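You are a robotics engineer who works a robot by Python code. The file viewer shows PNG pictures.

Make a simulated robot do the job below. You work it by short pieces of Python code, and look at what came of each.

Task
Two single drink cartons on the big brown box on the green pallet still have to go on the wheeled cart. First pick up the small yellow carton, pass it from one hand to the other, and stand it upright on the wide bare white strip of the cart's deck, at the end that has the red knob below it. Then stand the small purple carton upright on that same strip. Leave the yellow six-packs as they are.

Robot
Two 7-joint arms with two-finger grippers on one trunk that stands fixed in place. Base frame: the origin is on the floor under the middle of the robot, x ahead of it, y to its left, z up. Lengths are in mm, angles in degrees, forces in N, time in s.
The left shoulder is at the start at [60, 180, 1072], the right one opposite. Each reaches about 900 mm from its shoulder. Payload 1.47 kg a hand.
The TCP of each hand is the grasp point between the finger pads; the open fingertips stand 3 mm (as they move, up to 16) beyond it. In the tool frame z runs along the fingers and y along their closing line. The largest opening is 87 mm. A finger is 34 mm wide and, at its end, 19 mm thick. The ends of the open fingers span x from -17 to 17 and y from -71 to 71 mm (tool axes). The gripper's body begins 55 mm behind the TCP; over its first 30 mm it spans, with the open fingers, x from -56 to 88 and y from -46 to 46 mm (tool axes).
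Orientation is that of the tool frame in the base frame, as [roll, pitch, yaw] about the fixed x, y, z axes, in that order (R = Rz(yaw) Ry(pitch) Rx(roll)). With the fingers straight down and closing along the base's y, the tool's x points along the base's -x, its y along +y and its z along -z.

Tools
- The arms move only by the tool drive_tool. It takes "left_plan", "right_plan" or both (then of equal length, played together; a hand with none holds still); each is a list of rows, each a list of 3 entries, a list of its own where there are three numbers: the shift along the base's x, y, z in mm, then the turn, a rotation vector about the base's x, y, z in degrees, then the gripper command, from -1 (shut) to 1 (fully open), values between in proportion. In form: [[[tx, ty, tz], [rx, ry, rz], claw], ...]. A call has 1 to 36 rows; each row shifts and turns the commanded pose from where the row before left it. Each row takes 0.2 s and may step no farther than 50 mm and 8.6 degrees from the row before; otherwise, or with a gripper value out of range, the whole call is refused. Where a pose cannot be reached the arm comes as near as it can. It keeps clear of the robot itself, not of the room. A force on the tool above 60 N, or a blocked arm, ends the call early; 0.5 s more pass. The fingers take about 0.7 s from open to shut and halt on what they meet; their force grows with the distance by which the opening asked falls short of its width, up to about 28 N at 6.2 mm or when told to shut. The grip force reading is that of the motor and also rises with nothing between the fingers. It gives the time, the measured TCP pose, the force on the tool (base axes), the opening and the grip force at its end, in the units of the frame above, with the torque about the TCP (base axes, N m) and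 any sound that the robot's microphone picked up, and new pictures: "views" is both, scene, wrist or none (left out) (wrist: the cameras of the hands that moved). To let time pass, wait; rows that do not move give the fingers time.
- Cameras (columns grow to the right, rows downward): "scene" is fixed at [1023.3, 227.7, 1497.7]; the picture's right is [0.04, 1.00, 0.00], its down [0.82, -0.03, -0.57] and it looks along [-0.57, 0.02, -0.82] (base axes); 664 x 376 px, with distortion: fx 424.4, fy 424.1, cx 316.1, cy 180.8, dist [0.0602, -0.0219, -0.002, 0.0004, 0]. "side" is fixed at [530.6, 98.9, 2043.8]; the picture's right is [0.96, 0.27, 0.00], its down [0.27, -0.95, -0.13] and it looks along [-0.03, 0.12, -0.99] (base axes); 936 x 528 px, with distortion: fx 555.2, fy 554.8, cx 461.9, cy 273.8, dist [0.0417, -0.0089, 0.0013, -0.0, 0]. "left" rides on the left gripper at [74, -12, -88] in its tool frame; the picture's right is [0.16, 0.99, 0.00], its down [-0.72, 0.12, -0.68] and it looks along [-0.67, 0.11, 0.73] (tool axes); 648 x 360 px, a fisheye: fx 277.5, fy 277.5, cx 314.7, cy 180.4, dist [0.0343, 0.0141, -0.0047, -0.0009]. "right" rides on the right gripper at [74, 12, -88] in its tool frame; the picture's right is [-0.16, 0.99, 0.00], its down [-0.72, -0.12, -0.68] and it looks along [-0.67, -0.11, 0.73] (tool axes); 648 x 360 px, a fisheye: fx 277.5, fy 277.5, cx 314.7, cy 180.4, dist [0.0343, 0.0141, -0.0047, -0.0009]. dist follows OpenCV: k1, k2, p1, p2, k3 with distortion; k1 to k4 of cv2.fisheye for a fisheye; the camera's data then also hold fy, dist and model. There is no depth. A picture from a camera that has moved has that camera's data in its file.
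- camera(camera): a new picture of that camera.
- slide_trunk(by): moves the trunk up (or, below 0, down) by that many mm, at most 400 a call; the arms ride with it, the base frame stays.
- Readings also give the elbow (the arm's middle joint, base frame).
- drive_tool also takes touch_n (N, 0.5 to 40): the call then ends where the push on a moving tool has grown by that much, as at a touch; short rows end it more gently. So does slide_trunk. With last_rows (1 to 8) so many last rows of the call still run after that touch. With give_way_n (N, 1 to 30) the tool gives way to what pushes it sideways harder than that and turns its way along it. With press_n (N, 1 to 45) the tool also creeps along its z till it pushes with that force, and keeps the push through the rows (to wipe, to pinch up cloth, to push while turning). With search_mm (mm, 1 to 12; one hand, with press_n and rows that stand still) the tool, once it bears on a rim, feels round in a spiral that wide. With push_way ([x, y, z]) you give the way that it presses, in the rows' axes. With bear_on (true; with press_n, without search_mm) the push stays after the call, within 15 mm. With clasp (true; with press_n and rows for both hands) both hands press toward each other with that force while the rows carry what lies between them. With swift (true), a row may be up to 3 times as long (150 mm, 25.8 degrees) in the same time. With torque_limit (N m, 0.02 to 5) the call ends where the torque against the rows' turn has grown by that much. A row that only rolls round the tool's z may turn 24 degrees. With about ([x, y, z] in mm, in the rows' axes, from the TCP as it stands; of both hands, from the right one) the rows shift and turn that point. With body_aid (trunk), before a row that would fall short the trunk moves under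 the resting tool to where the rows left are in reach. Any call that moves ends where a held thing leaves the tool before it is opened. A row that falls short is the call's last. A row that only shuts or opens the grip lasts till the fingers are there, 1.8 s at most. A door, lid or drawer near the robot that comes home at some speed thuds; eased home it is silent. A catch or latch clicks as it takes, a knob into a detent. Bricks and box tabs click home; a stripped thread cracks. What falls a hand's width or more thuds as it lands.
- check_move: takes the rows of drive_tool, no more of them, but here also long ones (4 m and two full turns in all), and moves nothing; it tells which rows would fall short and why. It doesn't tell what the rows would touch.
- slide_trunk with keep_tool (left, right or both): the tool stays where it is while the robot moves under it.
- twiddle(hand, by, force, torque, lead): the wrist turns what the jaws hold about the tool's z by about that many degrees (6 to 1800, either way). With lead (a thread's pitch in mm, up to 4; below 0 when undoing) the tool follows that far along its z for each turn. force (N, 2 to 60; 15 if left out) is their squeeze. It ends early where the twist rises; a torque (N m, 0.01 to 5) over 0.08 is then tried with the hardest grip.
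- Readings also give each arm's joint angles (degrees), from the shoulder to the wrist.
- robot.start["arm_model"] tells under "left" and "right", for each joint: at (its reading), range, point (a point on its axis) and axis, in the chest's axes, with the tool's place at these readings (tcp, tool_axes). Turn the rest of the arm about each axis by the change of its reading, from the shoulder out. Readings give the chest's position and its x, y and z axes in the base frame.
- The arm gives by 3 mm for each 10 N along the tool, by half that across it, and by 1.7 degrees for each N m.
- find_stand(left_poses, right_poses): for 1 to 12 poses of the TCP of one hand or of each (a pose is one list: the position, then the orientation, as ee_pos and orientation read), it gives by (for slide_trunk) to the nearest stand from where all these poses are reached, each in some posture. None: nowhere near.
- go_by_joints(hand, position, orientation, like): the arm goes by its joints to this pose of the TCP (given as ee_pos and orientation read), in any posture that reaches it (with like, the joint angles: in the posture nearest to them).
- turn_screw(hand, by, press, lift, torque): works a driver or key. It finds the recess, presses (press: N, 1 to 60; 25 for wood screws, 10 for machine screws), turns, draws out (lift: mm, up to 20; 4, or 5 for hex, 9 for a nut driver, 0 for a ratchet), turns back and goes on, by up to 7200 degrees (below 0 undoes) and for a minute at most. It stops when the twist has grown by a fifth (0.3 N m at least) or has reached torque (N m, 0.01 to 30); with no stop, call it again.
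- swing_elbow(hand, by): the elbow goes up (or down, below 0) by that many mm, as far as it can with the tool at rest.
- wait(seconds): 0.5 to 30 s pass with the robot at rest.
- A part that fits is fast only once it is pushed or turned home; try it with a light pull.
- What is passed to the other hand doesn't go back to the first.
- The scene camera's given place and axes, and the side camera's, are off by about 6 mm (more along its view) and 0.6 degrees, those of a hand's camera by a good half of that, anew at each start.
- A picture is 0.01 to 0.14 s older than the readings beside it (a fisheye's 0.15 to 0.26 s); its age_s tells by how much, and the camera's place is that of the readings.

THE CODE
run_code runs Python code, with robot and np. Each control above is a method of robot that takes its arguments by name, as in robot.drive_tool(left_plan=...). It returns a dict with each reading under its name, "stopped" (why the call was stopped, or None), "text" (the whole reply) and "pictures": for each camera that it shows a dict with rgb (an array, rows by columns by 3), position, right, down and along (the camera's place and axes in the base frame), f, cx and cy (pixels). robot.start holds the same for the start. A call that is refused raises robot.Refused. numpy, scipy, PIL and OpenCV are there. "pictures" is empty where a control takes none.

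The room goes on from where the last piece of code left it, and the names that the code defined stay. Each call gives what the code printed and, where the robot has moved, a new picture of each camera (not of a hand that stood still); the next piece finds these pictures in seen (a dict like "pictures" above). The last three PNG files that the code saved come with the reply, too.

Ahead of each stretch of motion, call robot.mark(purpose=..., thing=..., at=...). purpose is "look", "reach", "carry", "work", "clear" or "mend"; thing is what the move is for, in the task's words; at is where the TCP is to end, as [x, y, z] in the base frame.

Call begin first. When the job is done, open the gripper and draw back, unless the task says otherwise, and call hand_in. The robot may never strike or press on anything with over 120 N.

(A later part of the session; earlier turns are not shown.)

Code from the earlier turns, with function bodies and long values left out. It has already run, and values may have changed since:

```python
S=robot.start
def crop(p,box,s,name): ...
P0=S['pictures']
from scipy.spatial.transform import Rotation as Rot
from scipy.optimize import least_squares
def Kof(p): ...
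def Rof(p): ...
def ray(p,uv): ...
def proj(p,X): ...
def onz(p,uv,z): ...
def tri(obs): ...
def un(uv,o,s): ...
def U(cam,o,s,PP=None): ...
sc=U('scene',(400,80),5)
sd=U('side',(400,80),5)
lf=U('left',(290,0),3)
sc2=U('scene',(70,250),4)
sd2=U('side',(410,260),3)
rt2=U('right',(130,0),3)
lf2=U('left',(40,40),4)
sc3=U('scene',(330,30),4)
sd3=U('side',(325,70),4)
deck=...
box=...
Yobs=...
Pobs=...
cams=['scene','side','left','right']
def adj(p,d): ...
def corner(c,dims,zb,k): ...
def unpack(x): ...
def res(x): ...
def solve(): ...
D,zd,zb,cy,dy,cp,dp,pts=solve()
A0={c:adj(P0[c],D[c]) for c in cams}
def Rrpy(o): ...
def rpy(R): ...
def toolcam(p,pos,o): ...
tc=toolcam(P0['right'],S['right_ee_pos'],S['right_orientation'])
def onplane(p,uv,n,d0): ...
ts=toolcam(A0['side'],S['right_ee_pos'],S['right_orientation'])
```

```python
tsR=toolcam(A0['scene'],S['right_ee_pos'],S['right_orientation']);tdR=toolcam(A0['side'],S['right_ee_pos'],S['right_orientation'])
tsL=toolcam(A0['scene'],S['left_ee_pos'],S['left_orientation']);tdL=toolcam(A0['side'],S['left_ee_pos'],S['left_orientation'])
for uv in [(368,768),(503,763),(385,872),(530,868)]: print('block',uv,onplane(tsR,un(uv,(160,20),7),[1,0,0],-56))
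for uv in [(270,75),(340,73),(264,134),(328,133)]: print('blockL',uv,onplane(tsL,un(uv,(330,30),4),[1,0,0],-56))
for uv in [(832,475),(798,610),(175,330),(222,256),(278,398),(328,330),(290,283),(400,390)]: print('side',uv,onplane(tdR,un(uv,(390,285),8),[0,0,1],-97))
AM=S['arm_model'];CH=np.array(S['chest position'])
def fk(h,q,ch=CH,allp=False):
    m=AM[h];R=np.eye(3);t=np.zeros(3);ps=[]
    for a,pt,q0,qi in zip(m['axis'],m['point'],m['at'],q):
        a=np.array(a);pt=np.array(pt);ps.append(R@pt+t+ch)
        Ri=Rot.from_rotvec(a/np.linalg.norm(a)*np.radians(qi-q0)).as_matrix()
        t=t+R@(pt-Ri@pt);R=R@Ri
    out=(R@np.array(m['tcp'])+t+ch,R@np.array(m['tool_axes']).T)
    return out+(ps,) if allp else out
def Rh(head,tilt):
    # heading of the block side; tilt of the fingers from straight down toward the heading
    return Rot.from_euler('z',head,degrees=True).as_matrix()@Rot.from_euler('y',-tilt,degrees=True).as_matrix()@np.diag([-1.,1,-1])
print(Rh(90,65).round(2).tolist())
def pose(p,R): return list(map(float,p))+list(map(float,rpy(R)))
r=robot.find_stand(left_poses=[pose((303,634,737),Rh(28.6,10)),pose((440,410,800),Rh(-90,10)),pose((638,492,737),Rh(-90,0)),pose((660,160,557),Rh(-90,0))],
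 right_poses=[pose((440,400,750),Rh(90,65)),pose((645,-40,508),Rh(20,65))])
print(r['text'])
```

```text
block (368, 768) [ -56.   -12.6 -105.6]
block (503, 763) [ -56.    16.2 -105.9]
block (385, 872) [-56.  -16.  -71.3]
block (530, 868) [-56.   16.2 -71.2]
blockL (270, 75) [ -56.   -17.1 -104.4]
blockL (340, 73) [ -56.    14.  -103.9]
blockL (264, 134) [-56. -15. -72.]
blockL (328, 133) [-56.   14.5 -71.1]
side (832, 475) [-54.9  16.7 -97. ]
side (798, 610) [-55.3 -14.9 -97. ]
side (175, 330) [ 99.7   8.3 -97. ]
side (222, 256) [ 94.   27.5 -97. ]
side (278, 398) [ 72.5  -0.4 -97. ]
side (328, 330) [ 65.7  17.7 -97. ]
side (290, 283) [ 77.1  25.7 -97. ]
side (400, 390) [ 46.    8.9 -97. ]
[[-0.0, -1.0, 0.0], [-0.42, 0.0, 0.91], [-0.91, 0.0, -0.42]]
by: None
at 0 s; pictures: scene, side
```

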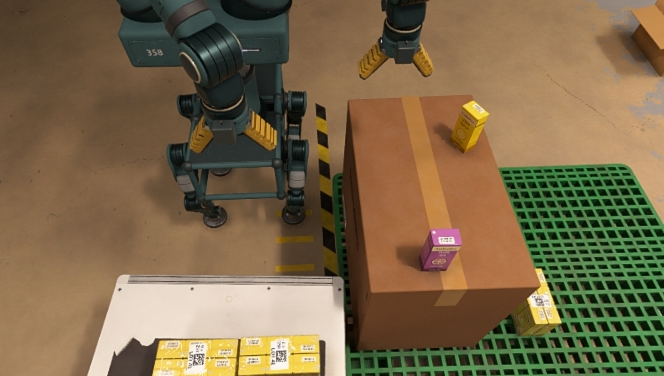

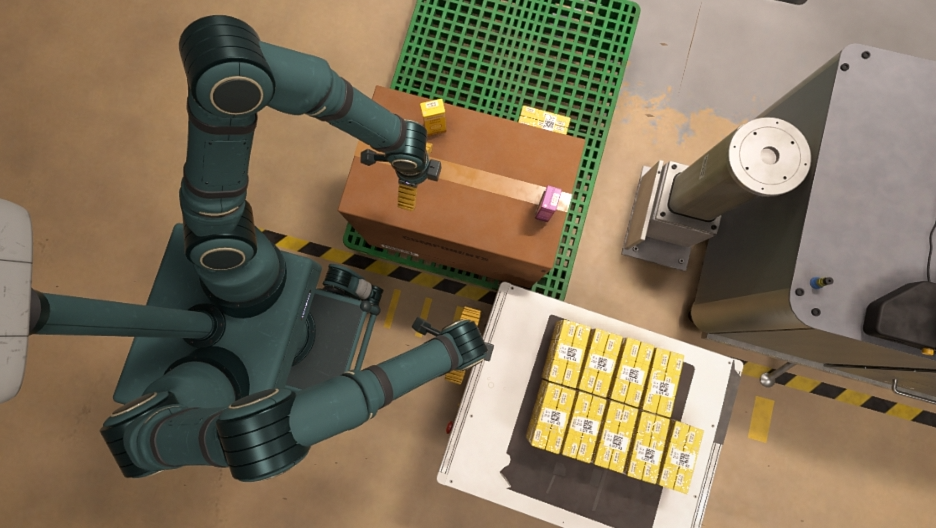

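```python
def ik(h,p,R,q0,ch=CH,w=0.02):
    rg=np.array(AM[h]['range'],float)
    def f(q):
        a,B=fk(h,q,ch);return np.r_[a-p,3*np.degrees(Rot.from_matrix(B@R.T).as_rotvec()),w*(q-q0)]
    s=least_squares(f,np.clip(q0,rg[:,0]+1,rg[:,1]-1),bounds=(rg[:,0],rg[:,1]));return s.x,np.linalg.norm(s.fun[:6])
T=[('left',(303,634,737),28.6,10),('left',(303,634,737),28.6,0),('left',(440,410,800),-90,10),('left',(638,492,737),-90,0),('left',(660,160,557),-90,0),('left',(645,180,557),-90,0),('left',(660,160,557),0,0),('left',(660,160,557),0,15),
('right',(440,400,750),90,65),('right',(645,-40,508),20,65),('right',(645,-80,508),0,65),('right',(650,-100,557),0,20)]
for h,p,a,t in T:
    r=robot.find_stand(**{h+'_poses':[pose(p,Rh(a,t))]})
    print(h,p,a,t,r['text'],ik(h,np.array(p),Rh(a,t),np.array(AM[h]['at'])))
```

```text
left (303, 634, 737) 28.6 10 by: 0.0 (array([ 68.8,  41.3,   4.8,  99.7, -21.3,  13.7, -19.3]), np.float64(0.015780331963054024))
left (303, 634, 737) 28.6 0 by: 0.0 (array([ 61.9,  43.3,  -1.6,  93.5, -18. ,  26.4, -19.3]), np.float64(0.012444765474246462))
left (440, 410, 800) -90 10 by: 0.0 (array([ 52.6,  39. ,  21.2, 108.7, -39.6,  34.6, -93.4]), np.float64(0.026779445087236096))
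left (638, 492, 737) -90 0 by: None (array([  35.3,   70.4,   12.1,   46.9,  -34.4,   56.7, -104.6]), np.float64(0.05615827088291601))
left (660, 160, 557) -90 0 by: None (array([ 11.4,  97.6,   6.9,  41.1, -39.9,  44. , -72.7]), np.float64(0.06300770141856284))
left (645, 180, 557) -90 0 by: 0.0 (array([ 13.8,  93.9,   6.7,  48.9, -42.9,  40.3, -70.5]), np.float64(0.04766433127789412))
left (660, 160, 557) 0 0 by: None (array([  7.4,  97.5,  -3.6,  41.1, -25. ,  41.7,  12. ]), np.float64(0.04803717858347836))
left (660, 160, 557) 0 15 by: None (array([  25.1,   94.4,   28.1,   60.8,   84.7,  -35.6, -128.6]), np.float64(0.10405134976133917))
right (440, 400, 750) 90 65 by: 0.0 (array([-34.9,  92.2,   4.4,  73.6, -68.6, -34.3,  16.4]), np.float64(0.021295392138060577))
right (645, -40, 508) 20 65 by: 0.0 (array([ -6.4, 114.1, -26.7,  58.9,  -6.5, -55. ,   6.8]), np.float64(0.023187950973721377))
right (645, -80, 508) 0 65 by: 0.0 (array([-14. , 117.2, -32.9,  60.6,  23.6, -52.8,   7.8]), np.float64(0.0265990953343558))
right (650, -100, 557) 0 20 by: 0.0 (array([ -9.1,  94. , -21.9,  66.3, -23.2,   3.6,  33.3]), np.float64(0.008758998216815148))
at 0 s; pictures: scene, side
```

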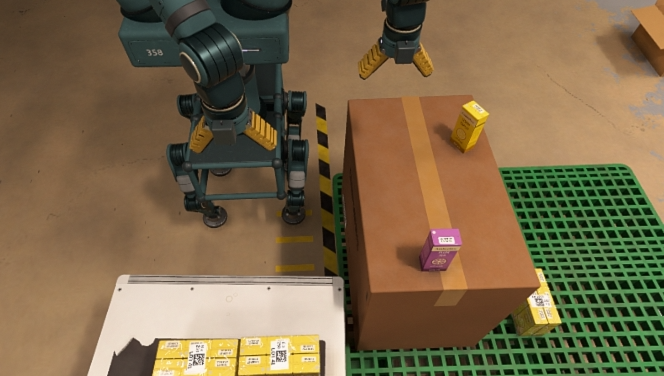

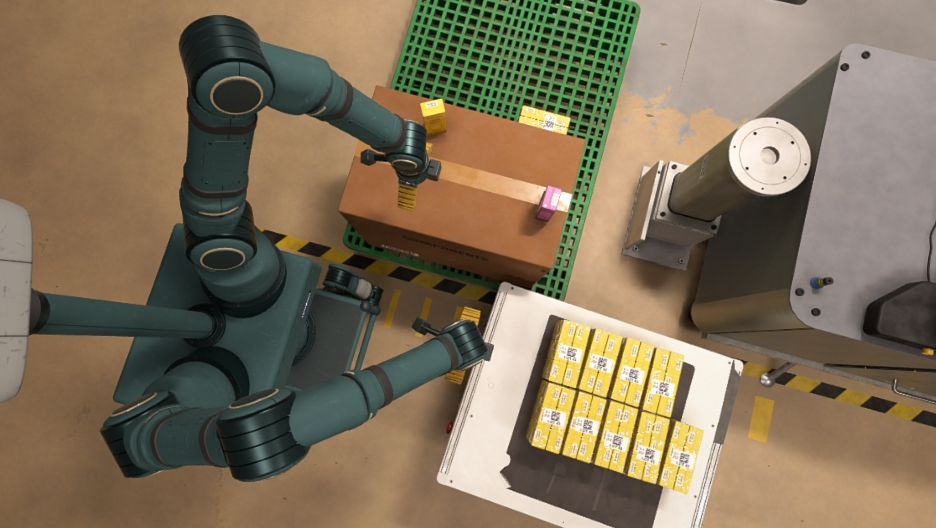

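```python
def rows_between(ps,gs):
    out=[]
    for (p0,R0),(p1,R1),g in zip(ps[:-1],ps[1:],gs):
        out.append([list(map(float,np.array(p1)-np.array(p0))),list(map(float,np.degrees(Rot.from_matrix(R1@R0.T).as_rotvec()))),float(g)])
    return out
cmd={h:(np.array(S[h+'_ee_pos']),Rrpy(S[h+'_orientation'])) for h in('left','right')}
for a,t in [(-90,0),(90,0),(90,12),(90,20),(-90,-12),(-90,-20)]:
    ps=[cmd['left'],((638,492,800),Rh(a,t)),((638,492,737),Rh(a,t))]
    r=robot.check_move(left_plan=rows_between(ps,[1,1]));print(a,t,r['text'])
    print('   stand',robot.find_stand(left_poses=[pose(*x) for x in ps[1:]])['text'])
```

```text
-90 0 every row is in reach
   stand by: None
90 0 every row is in reach
   stand by: None
90 12 every row is in reach
   stand by: 0.0
90 20 every row is in reach
   stand by: 0.0
-90 -12 every row is in reach
   stand by: 0.0
-90 -20 every row is in reach
   stand by: 0.0
at 0 s; pictures: scene, side
```

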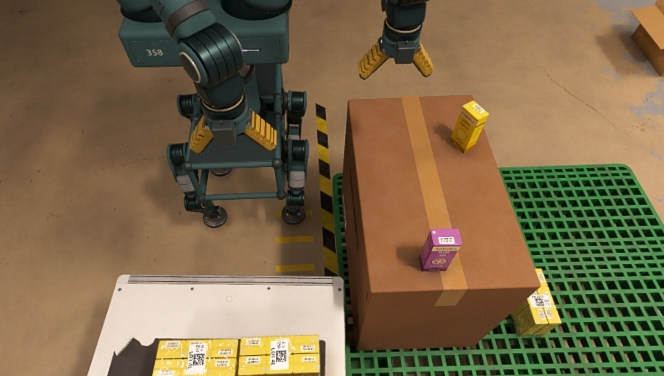

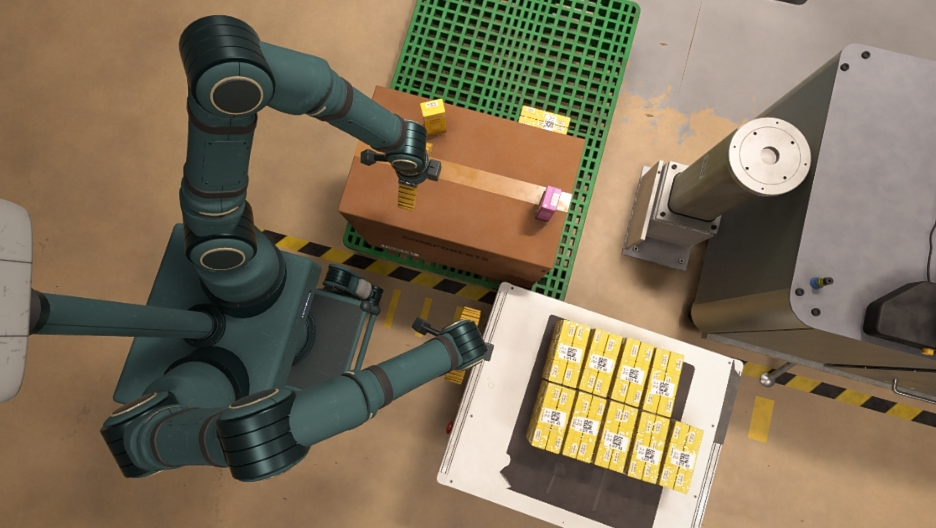

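```python
H=126.7
def hv(a): return np.array([np.cos(np.radians(a)),np.sin(np.radians(a)),0])
Z=np.array([0,0,1.])
def trial(hb,hd,place,pa,lt=0):
    hb=np.array(hb,float);place=np.array(place,float)
    Lg=(np.r_[cy[:2],zb+H-17],Rh(cy[2],lt));Lh=(hb+Z*(H-17),Rh(hd-180,lt))
    RR=Rh(hd,63);Rg=(hb+58*Z-6*hv(hd),RR);Rp=(Rg[0]-75*RR[:,2],RR)
    up=lambda P,d:(P[0]+d*Z,P[1])
    Rpl=(place+58*Z-6*hv(pa),Rh(pa,63))
    L=[cmd['left'],up(Lg,55),Lg,up(Lg,50),Lh,Lh,Lh,Lh,up(Lh,60),up(Lh,60),up(Lh,60),up(Lh,60)]
    R=[cmd['right']]*4+[Rp,Rg,Rg,Rg,Rg,(np.array([520,200,740.]),Rh((hd+pa)/2,63)),up(Rpl,50),Rpl]
    gl=[1,1,-.25,-.25,-.25,-.25,.6,.6,.6,.6,.6];gr=[1,1,1,1,1,-.25,-.25,-.25,-.25,-.25,-.25]
    r=robot.check_move(left_plan=rows_between(L,gl),right_plan=rows_between(R,gr));print(hb,hd,place,pa,lt,r['text'])
    return r
r=trial((440,410,690),90,(655,-60,450),10)
print({k:v for k,v in r.items() if k!='pictures'})
r=trial((440,400,690),70,(655,-60,450),10)
r=trial((440,400,690),70,(655,-60,450),10,10)
r=trial((440,400,690),60,(660,-80,450),0,0)
```

```text
[440. 410. 690.] 90 [655. -60. 450.] 10 0 every row is in reach
{'stopped': None, 'text': 'every row is in reach', 'every row is in reach': ''}
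[440. 400. 690.] 70 [655. -60. 450.] 10 0 every row is in reach
[440. 400. 690.] 70 [655. -60. 450.] 10 10 every row is in reach
[440. 400. 690.] 60 [660. -80. 450.] 0 0 every row is in reach
at 0 s; pictures: scene, side
```

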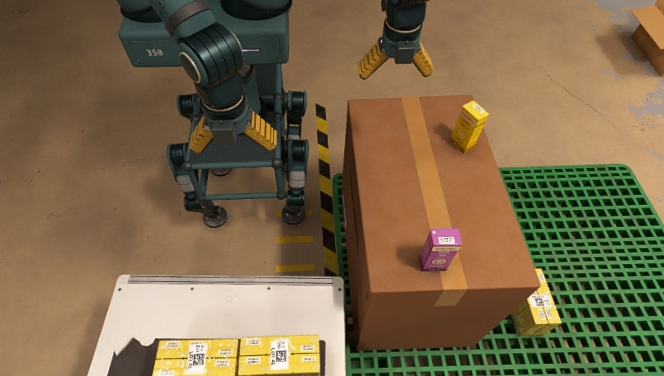

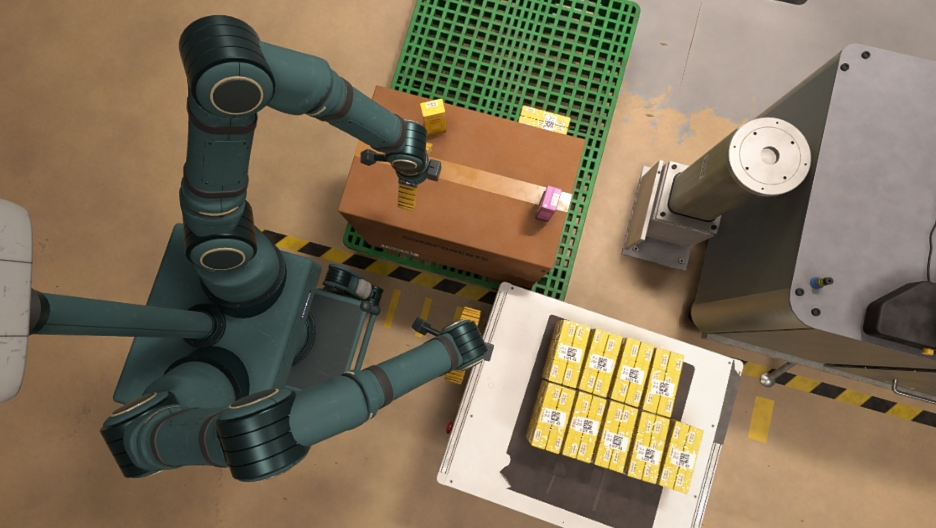

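```python
from math import comb
def ease(n):
    t=np.linspace(0,1,n+1);return t*t*(3-2*t)
def bez(cp,s):
    cp=np.array(cp,float);m=len(cp)-1;u=np.linspace(0,1,400)
    C=sum(comb(m,i)*(u**i*(1-u)**(m-i))[:,None]*cp[i] for i in range(m+1))
    L=np.r_[0,np.cumsum(np.linalg.norm(np.diff(C,axis=0),axis=1))]
    if L[-1]<1e-6: return np.repeat(cp[:1],len(s),0)
    return np.stack([np.interp(s*L[-1],L,C[:,k]) for k in range(3)],1)
def path(P0_,p1,R1,n,via=(),rs=(0,1)):
    s=ease(n);pp=bez([P0_[0],*via,p1],s);rv=Rot.from_matrix(R1@P0_[1].T).as_rotvec()
    t=np.clip((np.linspace(0,1,n+1)-rs[0])/(rs[1]-rs[0]),0,1);t=t*t*(3-2*t)
    return [(p,Rot.from_rotvec(rv*a).as_matrix()@P0_[1]) for p,a in zip(pp,t)]
def mk(ps,g):
    n=len(ps)-1;g=[g]*n if np.isscalar(g) else list(g)
    rows=rows_between(ps,g)
    print('rows',n,'max step',max(np.linalg.norm(r[0]) for r in rows).round(1),max(np.linalg.norm(r[1]) for r in rows).round(1))
    return rows
def drive(L=None,R=None,gl=1,gr=1,dry=False,**kw):
    a={}
    if L:a['left_plan']=mk(L,gl)
    if R:a['right_plan']=mk(R,gr)
    c=robot.check_move(**a)['text'];print('check:',c)
    if dry or 'every row is in reach' not in c: return None
    r=robot.drive_tool(**a,**kw);print(r['text'])
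    for h,ps in(('left',L),('right',R)):
        if ps: cmd[h]=ps[-1] if not r['stopped'] else (np.array(r[h+'_ee_pos']),Rrpy(r[h+'_orientation']))
    return r
pre=np.r_[cy[:2],zb+H+35]
L=path(cmd['left'],pre,Rh(cy[2],0),12,via=[pre+60*Z])
robot.mark(purpose='reach',thing='small yellow carton',at=[float(cy[0]),float(cy[1]),float(zb+H-17)])
r1=drive(L=L)
```

```text
rows 12 max step 32.8 3.5
check: every row is in reach
t: 2.9
left_ee_pos: [302.5, 634.7, 792.2]
left_orientation: [-179.7, 0.0, -151.3]
left_contact_force: [0.2, 0.8, 0.8]
left_moment: [0.0, 0.0, -0.01]
left_finger_gap: 86.7
left_finger_force: 0.1
left_joint angles: [56.1, 36.4, -8.2, 96.1, -8.7, 30.5, -26.6]
left_elbow: [192.7, 466.5, 1254.6]
right_ee_pos: [527.3, 100.0, 921.0]
right_orientation: [180.0, 0.0, -180.0]
right_contact_force: [0.4, 0.0, 0.6]
right_moment: [-0.04, -0.02, -0.01]
right_finger_gap: 86.8
right_finger_force: 0.2
right_joint angles: [-36.5, 53.1, -8.4, 90.6, -14.1, 47.9, 41.4]
right_elbow: [313.8, -72.4, 1312.0]
left joints allow a turn about the tool's z of: [180.0, -250.0]
trunk travel left (down, up): [-72.0, 158.0]
chest position: [30.6, -0.1, 1074.0]
chest axes: [[1.0, 0.0, 0.0], [0.0, 1.0, 0.0001], [0.0, -0.0001, 1.0]]
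at 3 s; pictures: scene, left, side
```

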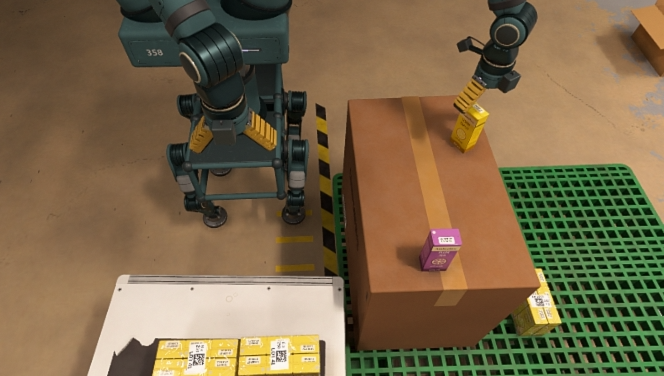

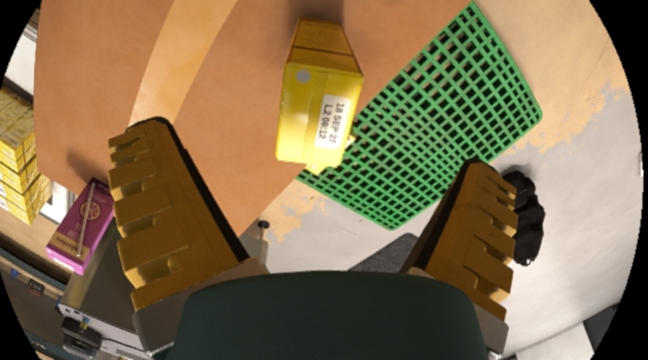

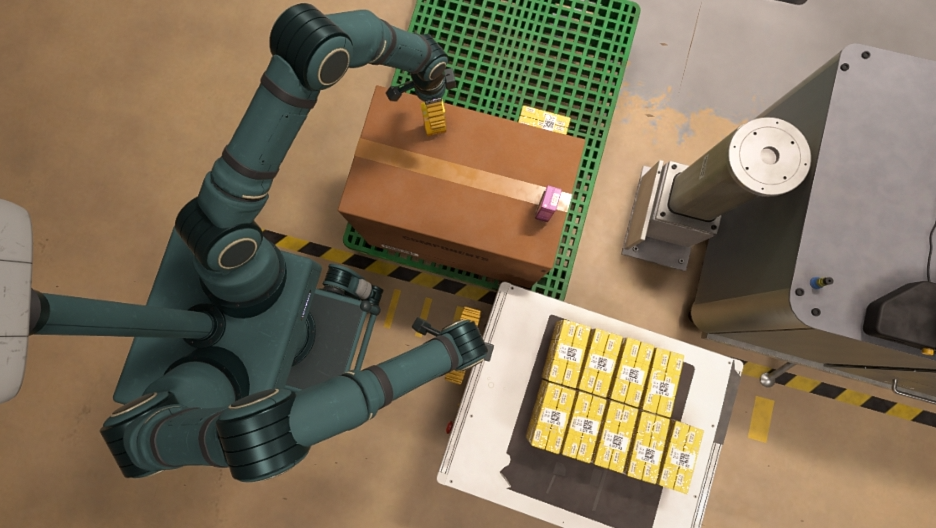

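```python
from PIL import ImageDraw
import itertools
P1=dict(seen)
KS=list(itertools.product((-1,1),(-1,1),(0,1)))
def overlay(p,Xs,box,s,name):
    im=crop(p,box,s,name);d=ImageDraw.Draw(im)
    for X in Xs:
        u=(proj(p,X)-np.array(box[:2])+.5)*s-.5;d.ellipse([u[0]-2,u[1]-2,u[0]+2,u[1]+2],fill=(0,0,255))
        print(np.round(X,1),u.round(0))
    im.save(name)
overlay(adj(P1['left'],D['left']),[corner(cy,dy,zb,k) for k in KS],(250,0,390,190),5,'a.png')
overlay(adj(P1['left'],D['left']),[corner(cp,dp,zb,k) for k in KS],(30,165,140,285),7,'b.png')
```

```text
[287.8 606.1 630. ] [254.  87.]
[287.8 606.1 756.6] [182. 332.]
[271.4 636.2 630. ] [456. 119.]
[271.4 636.2 756.6] [567. 391.]
[334.3 631.5 630. ] [216. 372.]
[334.3 631.5 756.6] [135. 801.]
[317.9 661.6 630. ] [400. 398.]
[317.9 661.6 756.6] [446. 839.]
[655.1 464.9 630. ] [432. 175.]
[655.1 464.9 756.8] [138. 648.]
[620.6 465.4 630. ] [441.  84.]
[620.6 465.4 756.8] [116. 575.]
[655.8 518.9 630. ] [634. 284.]
[655.8 518.9 756.8] [377. 773.]
[621.3 519.4 630. ] [653. 200.]
[621.3 519.4 756.8] [372. 712.]
at 3 s; pictures: a.png, b.png
```

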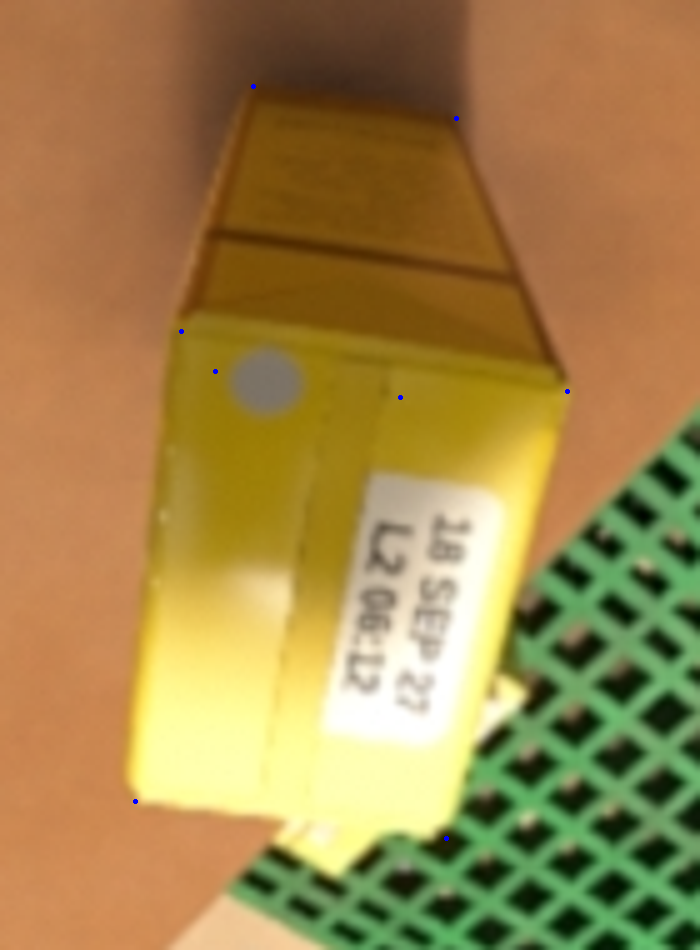

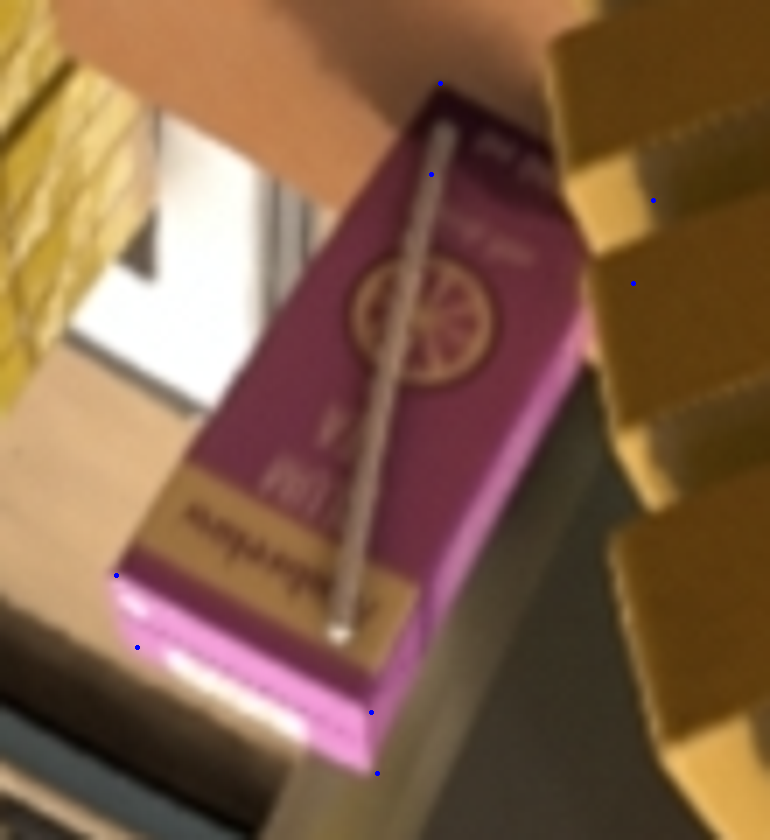

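```python
l1=U('left',(250,0),5,P1);l2=U('left',(30,165),7,P1)
Yobs[(-1,-1,0)].append(l1(247,90));Yobs[(-1,1,0)].append(l1(457,122))
Yobs[(-1,-1,1)].append(l1(173,321));Yobs[(-1,1,1)].append(l1(573,380));Yobs[(1,-1,1)].append(l1(126,799));Yobs[(1,1,1)].append(l1(452,838))
Pobs[(-1,1,0)].append(l2(441,83));Pobs[(-1,1,1)].append(l2(110,575));Pobs[(1,1,1)].append(l2(367,712));Pobs[(1,-1,1)].append(l2(370,776))
D,zd,zb,cy,dy,cp,dp,pts=solve()
H=dy[2]
g=np.r_[cy[:2],zb+H-17];print(g)
if np.linalg.norm(g-[303,634,740])<6:
    L=path(cmd['left'],g,Rh(cy[2],0),6)
    L=L+[L[-1]]*2
    robot.mark(purpose='reach',thing='small yellow carton',at=g.tolist())
    r2=drive(L=L,gl=[1,1,.9,.8,.6,.4,-1,-1])
```

```text
rms 0.9459182670394001 3.4962326583173535
scene [3.65, -7.01, 0.44, -0.28, 0.41, -0.26]
side [-1.02, -0.91, -0.27, -0.06, 0.12, -0.24]
left [-1.66, 0.87, 8.48, 0.03, 0.16, -0.21]
right [0.43, -0.02, 0.47, 0.05, -0.05, 0.19]
zd 450.1 +- 4.1
zb 630.4 +- 3.4
cy [303.6 634.   28.7] +- [1.8 1.8 0.3]
dy [ 53.5  35.5 126.2] +- [0.5 0.4 0.9]
cp [638.1 492.1  89. ] +- [2.6 1.9 0.6]
dp [ 53.7  34.6 126.7] +- [0.5 0.8 0.9]
s1 [ 594.7 -263.5]
s2 [601.6 -80.7]
s3 [609.9 114.9]
s4 [620.  296.9]
ring [632.2  15.4]
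m1 [ 716.1 -203.4]
m2 [ 746.1 -239.6]
m3 [743.2 253.1]
b-- [122.6 351.2]
b-+ [121.1 706.2]
b++ [694.1 705.9]
b+- [695.3 351.9]
tp1 [697.3 504.7]
tp2 [696.8 555. ]
tp3 [119.5 503.4]
[303.6 634.  739.6]
rows 8 max step 12.6 0.0
check: every row is in reach
t: 5.6
left_ee_pos: [304.1, 634.3, 742.1]
left_orientation: [-179.9, -0.2, -151.5]
left_contact_force: [0.3, -0.8, -0.2]
left_mean force: [-1.52, -0.18, 3.97]
left_moment: [0.02, 0.0, -0.01]
left_finger_gap: 32.1
left_finger_force: 29.5
left_joint angles: [57.3, 42.9, -7.9, 93.6, -8.4, 26.3, -26.9]
left_elbow: [202.1, 484.6, 1219.8]
right_ee_pos: [527.2, 100.0, 920.9]
right_orientation: [180.0, 0.0, -180.0]
right_contact_force: [1.1, 0.1, 0.3]
right_mean force: [0.01, -0.01, -0.27]
right_moment: [0.02, -0.01, 0.0]
right_finger_gap: 86.8
right_finger_force: 0.1
right_joint angles: [-36.5, 53.1, -8.4, 90.6, -14.1, 47.9, 41.4]
right_elbow: [312.5, -74.1, 1313.1]
left joints allow a turn about the tool's z of: [180.0, -250.0]
trunk travel left (down, up): [-72.0, 158.0]
chest position: [30.5, -0.1, 1073.9]
chest axes: [[1.0, 0.0, 0.0001], [0.0, 1.0, 0.0001], [-0.0001, -0.0001, 1.0]]
at 6 s; pictures: scene, left, side
```

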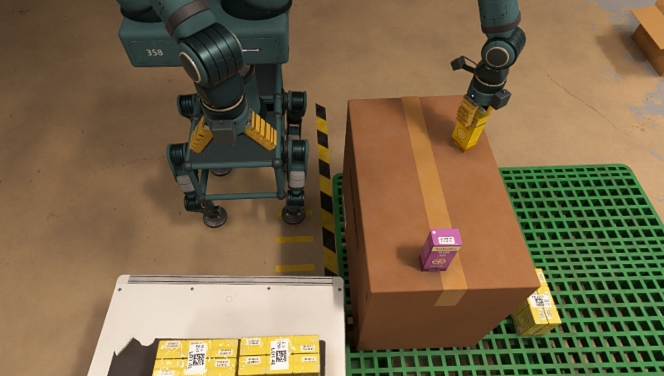

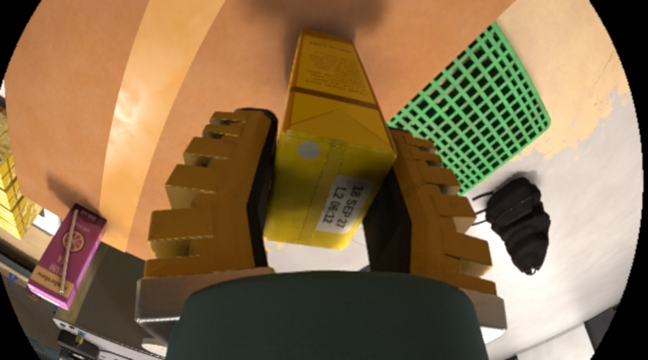

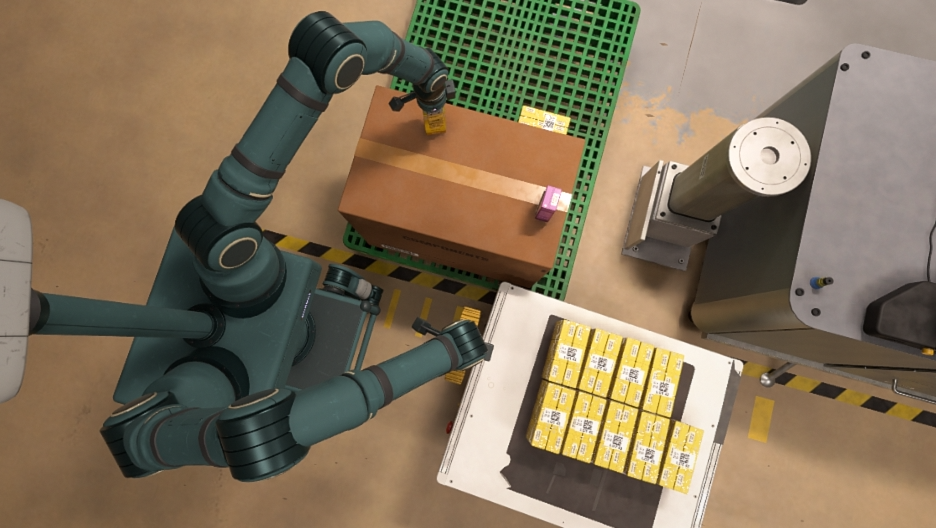

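```python
P2=dict(seen)
def sim(h,ps,q,every=3):
    q=np.array(q,float);mx=0
    for i,(p,R) in enumerate(ps):
        q2,e=ik(h,np.array(p),R,q,w=.05);mx=max(mx,np.abs(q2-q).max());q=q2
        if i%every==0 or i==len(ps)-1:
            o=fk(h,q,allp=True)[2];print(i,q,round(e,1),'elbow',o[3].round(),'wrist',o[5].round())
    print('max dq',round(mx,1));return q
for hd in(90,70):
    hb=np.array([440,405,690.]);RR=Rh(hd,63);Rg=hb+58*Z-6*hv(hd);Rp=Rg-75*RR[:,2]
    Rpath=path(cmd['right'],Rp,RR,26,via=[Rp-60*RR[:,2]])
    print(hd,Rp);q=sim('right',Rpath,r2['right_joint angles'])
    Lh=hb+Z*111.5
    Lpath=path(cmd['left'],Lh,Rh(hd-180,0),26,via=[cmd['left'][0]+90*Z],rs=(.08,1))
    drive(L=Lpath,R=Rpath,gl=-1,dry=True)
    Rpl=np.array([655,-60,450.])+58*Z-6*hv(0)
    sim('right',path((Rg,RR),Rpl+30*Z,Rh(0,63),24,via=[np.array([520,100,790.]),Rpl+200*Z]),q)
```

```text
90 [440.  332.2 782. ]
0 [-36.4  53.3  -8.4  90.7 -14.1  47.6  41.4] 0.0 elbow [ 316.  -73. 1313.] wrist [ 527.  100. 1113.]
3 [-36.5  53.   -7.6  92.7 -15.   43.7  40. ] 0.0 elbow [ 315.  -73. 1314.] wrist [ 517.  102. 1108.]
6 [-36.5  52.8  -5.6  97.5 -17.7  33.1  36.3] 0.0 elbow [ 314.  -73. 1316.] wrist [ 493.  106. 1092.]
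9 [-36.1  53.8  -3.  102.8 -22.2  18.3  31.1] 0.0 elbow [ 317.  -70. 1311.] wrist [ 463.  110. 1064.]
12 [-35.3  57.2  -0.9 106.4 -28.5   1.7  24.6] 0.0 elbow [ 327.  -60. 1294.] wrist [ 437.  114. 1026.]
15 [-33.9  62.9   0.7 106.5 -36.2 -13.5  17.2] 0.0 elbow [ 343.  -46. 1264.] wrist [423. 120. 980.]
18 [-31.6  69.8   2.8 102.8 -45.8 -24.2  10.7] 0.0 elbow [ 362.  -35. 1223.] wrist [421. 131. 934.]
21 [-29.6  76.3   4.7  96.7 -56.9 -30.3   7.8] 0.0 elbow [ 374.  -26. 1183.] wrist [428. 145. 897.]
24 [-28.9  80.6   5.5  91.2 -65.6 -33.5   8.2] 0.0 elbow [ 379.  -19. 1156.] wrist [437. 158. 874.]
26 [-28.8  81.6   5.5  89.8 -67.6 -34.2   8.6] 0.0 elbow [ 379.  -17. 1151.] wrist [440. 161. 869.]
max dq 5.6
rows 26 max step 17.2 7.4
rows 26 max step 16.4 6.1
check: every row is in reach
0 [-33.3  92.    7.   73.7 -71.1 -30.3  16.4] 0.0 elbow [ 361.   28. 1097.] wrist [440. 227. 835.]
3 [-32.2  89.    5.7  80.  -61.2 -32.2   8.1] 0.0 elbow [ 367.   16. 1113.] wrist [436. 202. 839.]
6 [-30.7  83.    0.6  92.9 -43.5 -40.2  -3.5] 0.0 elbow [ 375.   -6. 1145.] wrist [426. 140. 845.]
9 [-26.9  78.2  -4.5 104.2 -30.4 -50.1  -9.5] 0.0 elbow [ 387.  -41. 1165.] wrist [420.  63. 845.]
12 [-20.3  76.9  -8.8 108.4 -21.5 -57.7 -10.5] 0.0 elbow [ 403.  -82. 1159.] wrist [426. -11. 829.]
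15 [-12.8  80.8 -11.6 103.2 -13.4 -60.8  -9.1] 0.0 elbow [ 418. -118. 1119.] wrist [446. -63. 787.]
18 [ -6.7  90.4 -12.   89.6  -3.4 -60.   -8.7] 0.0 elbow [ 423. -134. 1049.] wrist [468. -82. 718.]
21 [ -3.3 101.2 -10.8  74.6   6.6 -57.8 -11.2] 0.0 elbow [ 410. -131.  978.] wrist [477. -70. 652.]
24 [ -2.3 106.2 -10.   67.5  11.  -56.7 -13.1] 0.0 elbow [ 400. -126.  948.] wrist [477. -60. 625.]
max dq 16.1
70 [415.1 336.6 782. ]
0 [-36.4  53.3  -8.4  90.7 -14.1  47.6  41.4] 0.0 elbow [ 316.  -73. 1313.] wrist [ 527.  100. 1113.]
3 [-37.1  52.9  -8.1  93.1 -15.1  43.5  41. ] 0.0 elbow [ 313.  -71. 1316.] wrist [ 515.  103. 1108.]
6 [-39.2  52.5  -7.7  98.7 -18.   32.6  40.2] 0.0 elbow [ 305.  -64. 1321.] wrist [ 483.  111. 1093.]
9 [-43.4  53.5  -9.2 105.3 -22.4  16.7  39.8] 0.0 elbow [ 293.  -45. 1322.] wrist [ 442.  120. 1067.]
12 [-51.   57.6 -14.6 110.5 -25.1  -2.9  38.4] 0.0 elbow [ 273.   -3. 1313.] wrist [ 401.  129. 1029.]
15 [-58.5  64.7 -19.8 112.5 -23.1 -22.6  33. ] 0.0 elbow [ 252.   47. 1288.] wrist [369. 138. 985.]
18 [-62.2  72.6 -21.5 110.9 -20.9 -38.3  26.2] 0.0 elbow [ 240.   85. 1251.] wrist [351. 150. 939.]
21 [-63.2  79.3 -21.9 106.4 -20.8 -48.5  20.7] 0.0 elbow [ 237.  108. 1214.] wrist [348. 163. 899.]
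24 [-62.9  83.7 -22.2 101.8 -22.  -53.5  17.9] 0.0 elbow [ 240.  118. 1188.] wrist [354. 173. 875.]
26 [-62.7  84.7 -22.3 100.6 -22.5 -54.4  17.4] 0.0 elbow [ 241.  120. 1182.] wrist [356. 175. 869.]
max dq 6.8
rows 26 max step 17.2 8.7
rows 26 max step 17.3 5.3
check: every row is in reach
0 [-61.1  93.3 -20.7  82.2 -22.7 -44.8  20.5] 0.0 elbow [ 247.  131. 1127.] wrist [379. 238. 835.]
3 [-61.1  91.6 -21.7  87.2 -19.6 -47.4  19.1] 0.0 elbow [ 248.  128. 1138.] wrist [378. 216. 839.]
6 [-59.9  88.3 -24.2  97.6 -13.4 -53.4  17.3] 0.0 elbow [ 257.  118. 1158.] wrist [378. 160. 845.]
9 [-55.8  86.1 -27.7 106.8  -7.9 -59.8  17.2] 0.0 elbow [ 281.   98. 1166.] wrist [385.  87. 845.]
12 [-48.1  86.8 -31.6 109.7  -3.7 -63.9  18.8] 0.0 elbow [ 319.   67. 1152.] wrist [406.  13. 829.]
15 [-38.1  91.5 -34.6 103.6   1.3 -63.3  20.7] 0.0 elbow [ 359.   29. 1107.] wrist [438. -46. 787.]
18 [-28.9 100.1 -35.2  89.6   9.9 -58.1  19.6] 0.0 elbow [ 380.   -5. 1038.] wrist [466. -73. 718.]
21 [-23.  109.2 -34.5  74.4  20.7 -52.4  14.5] 0.0 elbow [376. -24. 972.] wrist [477. -68. 652.]
24 [-20.9 113.3 -34.1  67.5  26.  -50.1  11. ] 0.0 elbow [369. -31. 944.] wrist [477. -60. 625.]
max dq 18.4
at 6 s; pictures: scene, side
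```

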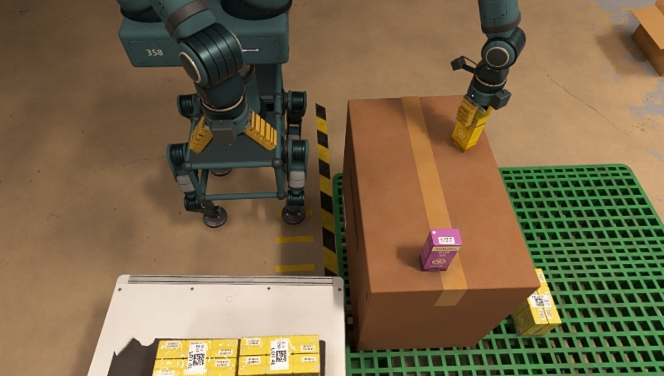

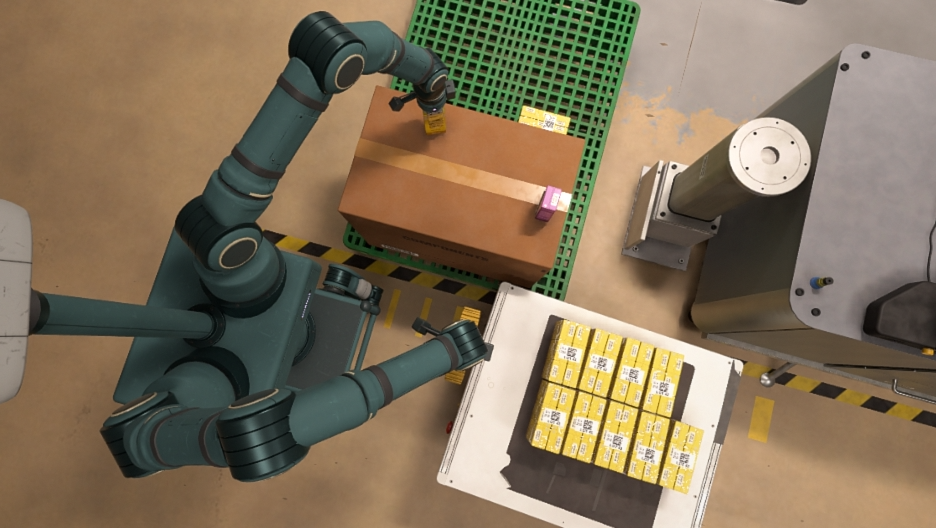

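```python
hd=90;hb=np.array([440,405,690.]);RR=Rh(hd,63);Rg=hb+58*Z-6*hv(hd);Rp=Rg-75*RR[:,2]
Rpath=path(cmd['right'],Rp,RR,24,via=[Rp-60*RR[:,2]])
Lh=hb+Z*111.5
Lpath=path(cmd['left'],Lh,Rh(hd-180,0),24,via=[cmd['left'][0]+90*Z],rs=(.08,1))
robot.mark(purpose='carry',thing='small yellow carton, to pass it from the left hand to the right',at=Lh.tolist())
r3=drive(L=Lpath,R=Rpath,gl=-1,gr=1)
```

```text
rows 24 max step 18.6 8.0
rows 24 max step 17.8 6.6
check: every row is in reach
t: 9.2
left_ee_pos: [370.9, 521.8, 808.1]
left_orientation: [179.9, -0.1, 150.8]
left_contact_force: [-0.3, -0.3, -0.4]
left_moment: [0.02, -0.02, -0.01]
left_finger_gap: 0.0
left_finger_force: 18.2
left_joint angles: [46.6, 32.1, -1.7, 109.3, -29.2, 26.5, -52.2]
left_elbow: [215.1, 432.3, 1285.8]
right_ee_pos: [470.2, 222.5, 847.6]
right_orientation: [164.2, 34.1, -139.0]
right_contact_force: [-0.7, 0.0, -0.2]
right_moment: [0.03, 0.01, 0.01]
right_finger_gap: 86.8
right_finger_force: 0.1
right_joint angles: [-34.3, 60.0, 0.3, 107.2, -32.3, -7.8, 19.0]
right_elbow: [336.0, -51.3, 1276.1]
left joints allow a turn about the tool's z of: [150.0, -300.0]
right joints allow a turn about the tool's z of: [310.0, -260.0]
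trunk travel left (down, up): [-72.0, 158.0]
chest position: [30.7, 0.1, 1073.9]
chest axes: [[1.0, 0.0, -0.0001], [0.0, 1.0, -0.0001], [0.0001, 0.0001, 1.0]]
stopped in row 13 (left hand): the held thing left the tool; the commanded pose is now the measured one
at 9 s; pictures: scene, right, left, side
```

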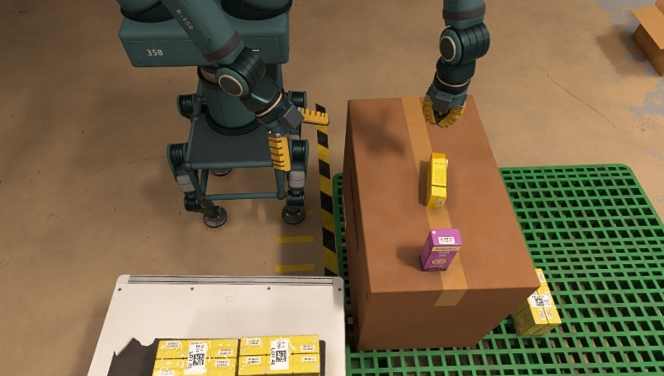

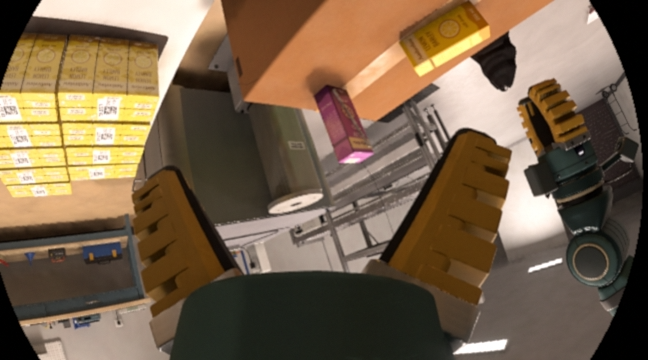

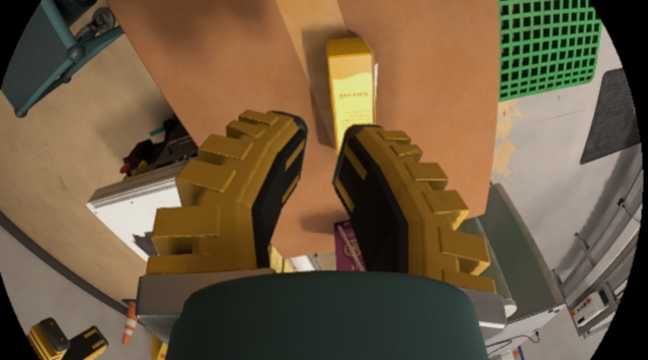

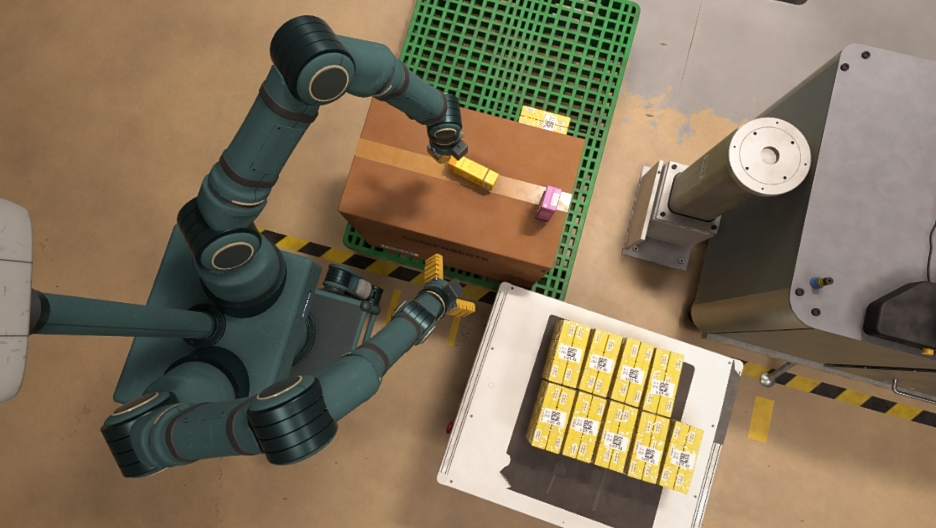

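```python
P3=dict(seen)
print(P3['left']['age_s'],P2['left']['age_s'])
pl=robot.camera(camera='left');print(pl['text']);P3b=pl['pictures']
overlay(adj(P2['left'],D['left']),[corner(cy,dy,zb,k) for k in KS],(180,20,480,290),4,'a.png')
crop(P3b['left'],(180,20,480,290),4,'b.png')
crop(P3['right'],(490,60,640,210),7,'c.png')
```

```text
0.216 0.225
taken
[288.7 605.6 630.4] [467.  39.]
[288.7 605.6 756.6] [365. 423.]
[271.6 636.7 630.4] [675.  70.]
[271.6 636.7 756.6] [846. 487.]
[335.6 631.3 630.4] [434. 315.]
[335.6 631.3 756.6] [345. 868.]
[318.6 662.5 630.4] [618. 339.]
[318.6 662.5 756.6] [679. 898.]
at 9 s; pictures: a.png, b.png, c.png
```

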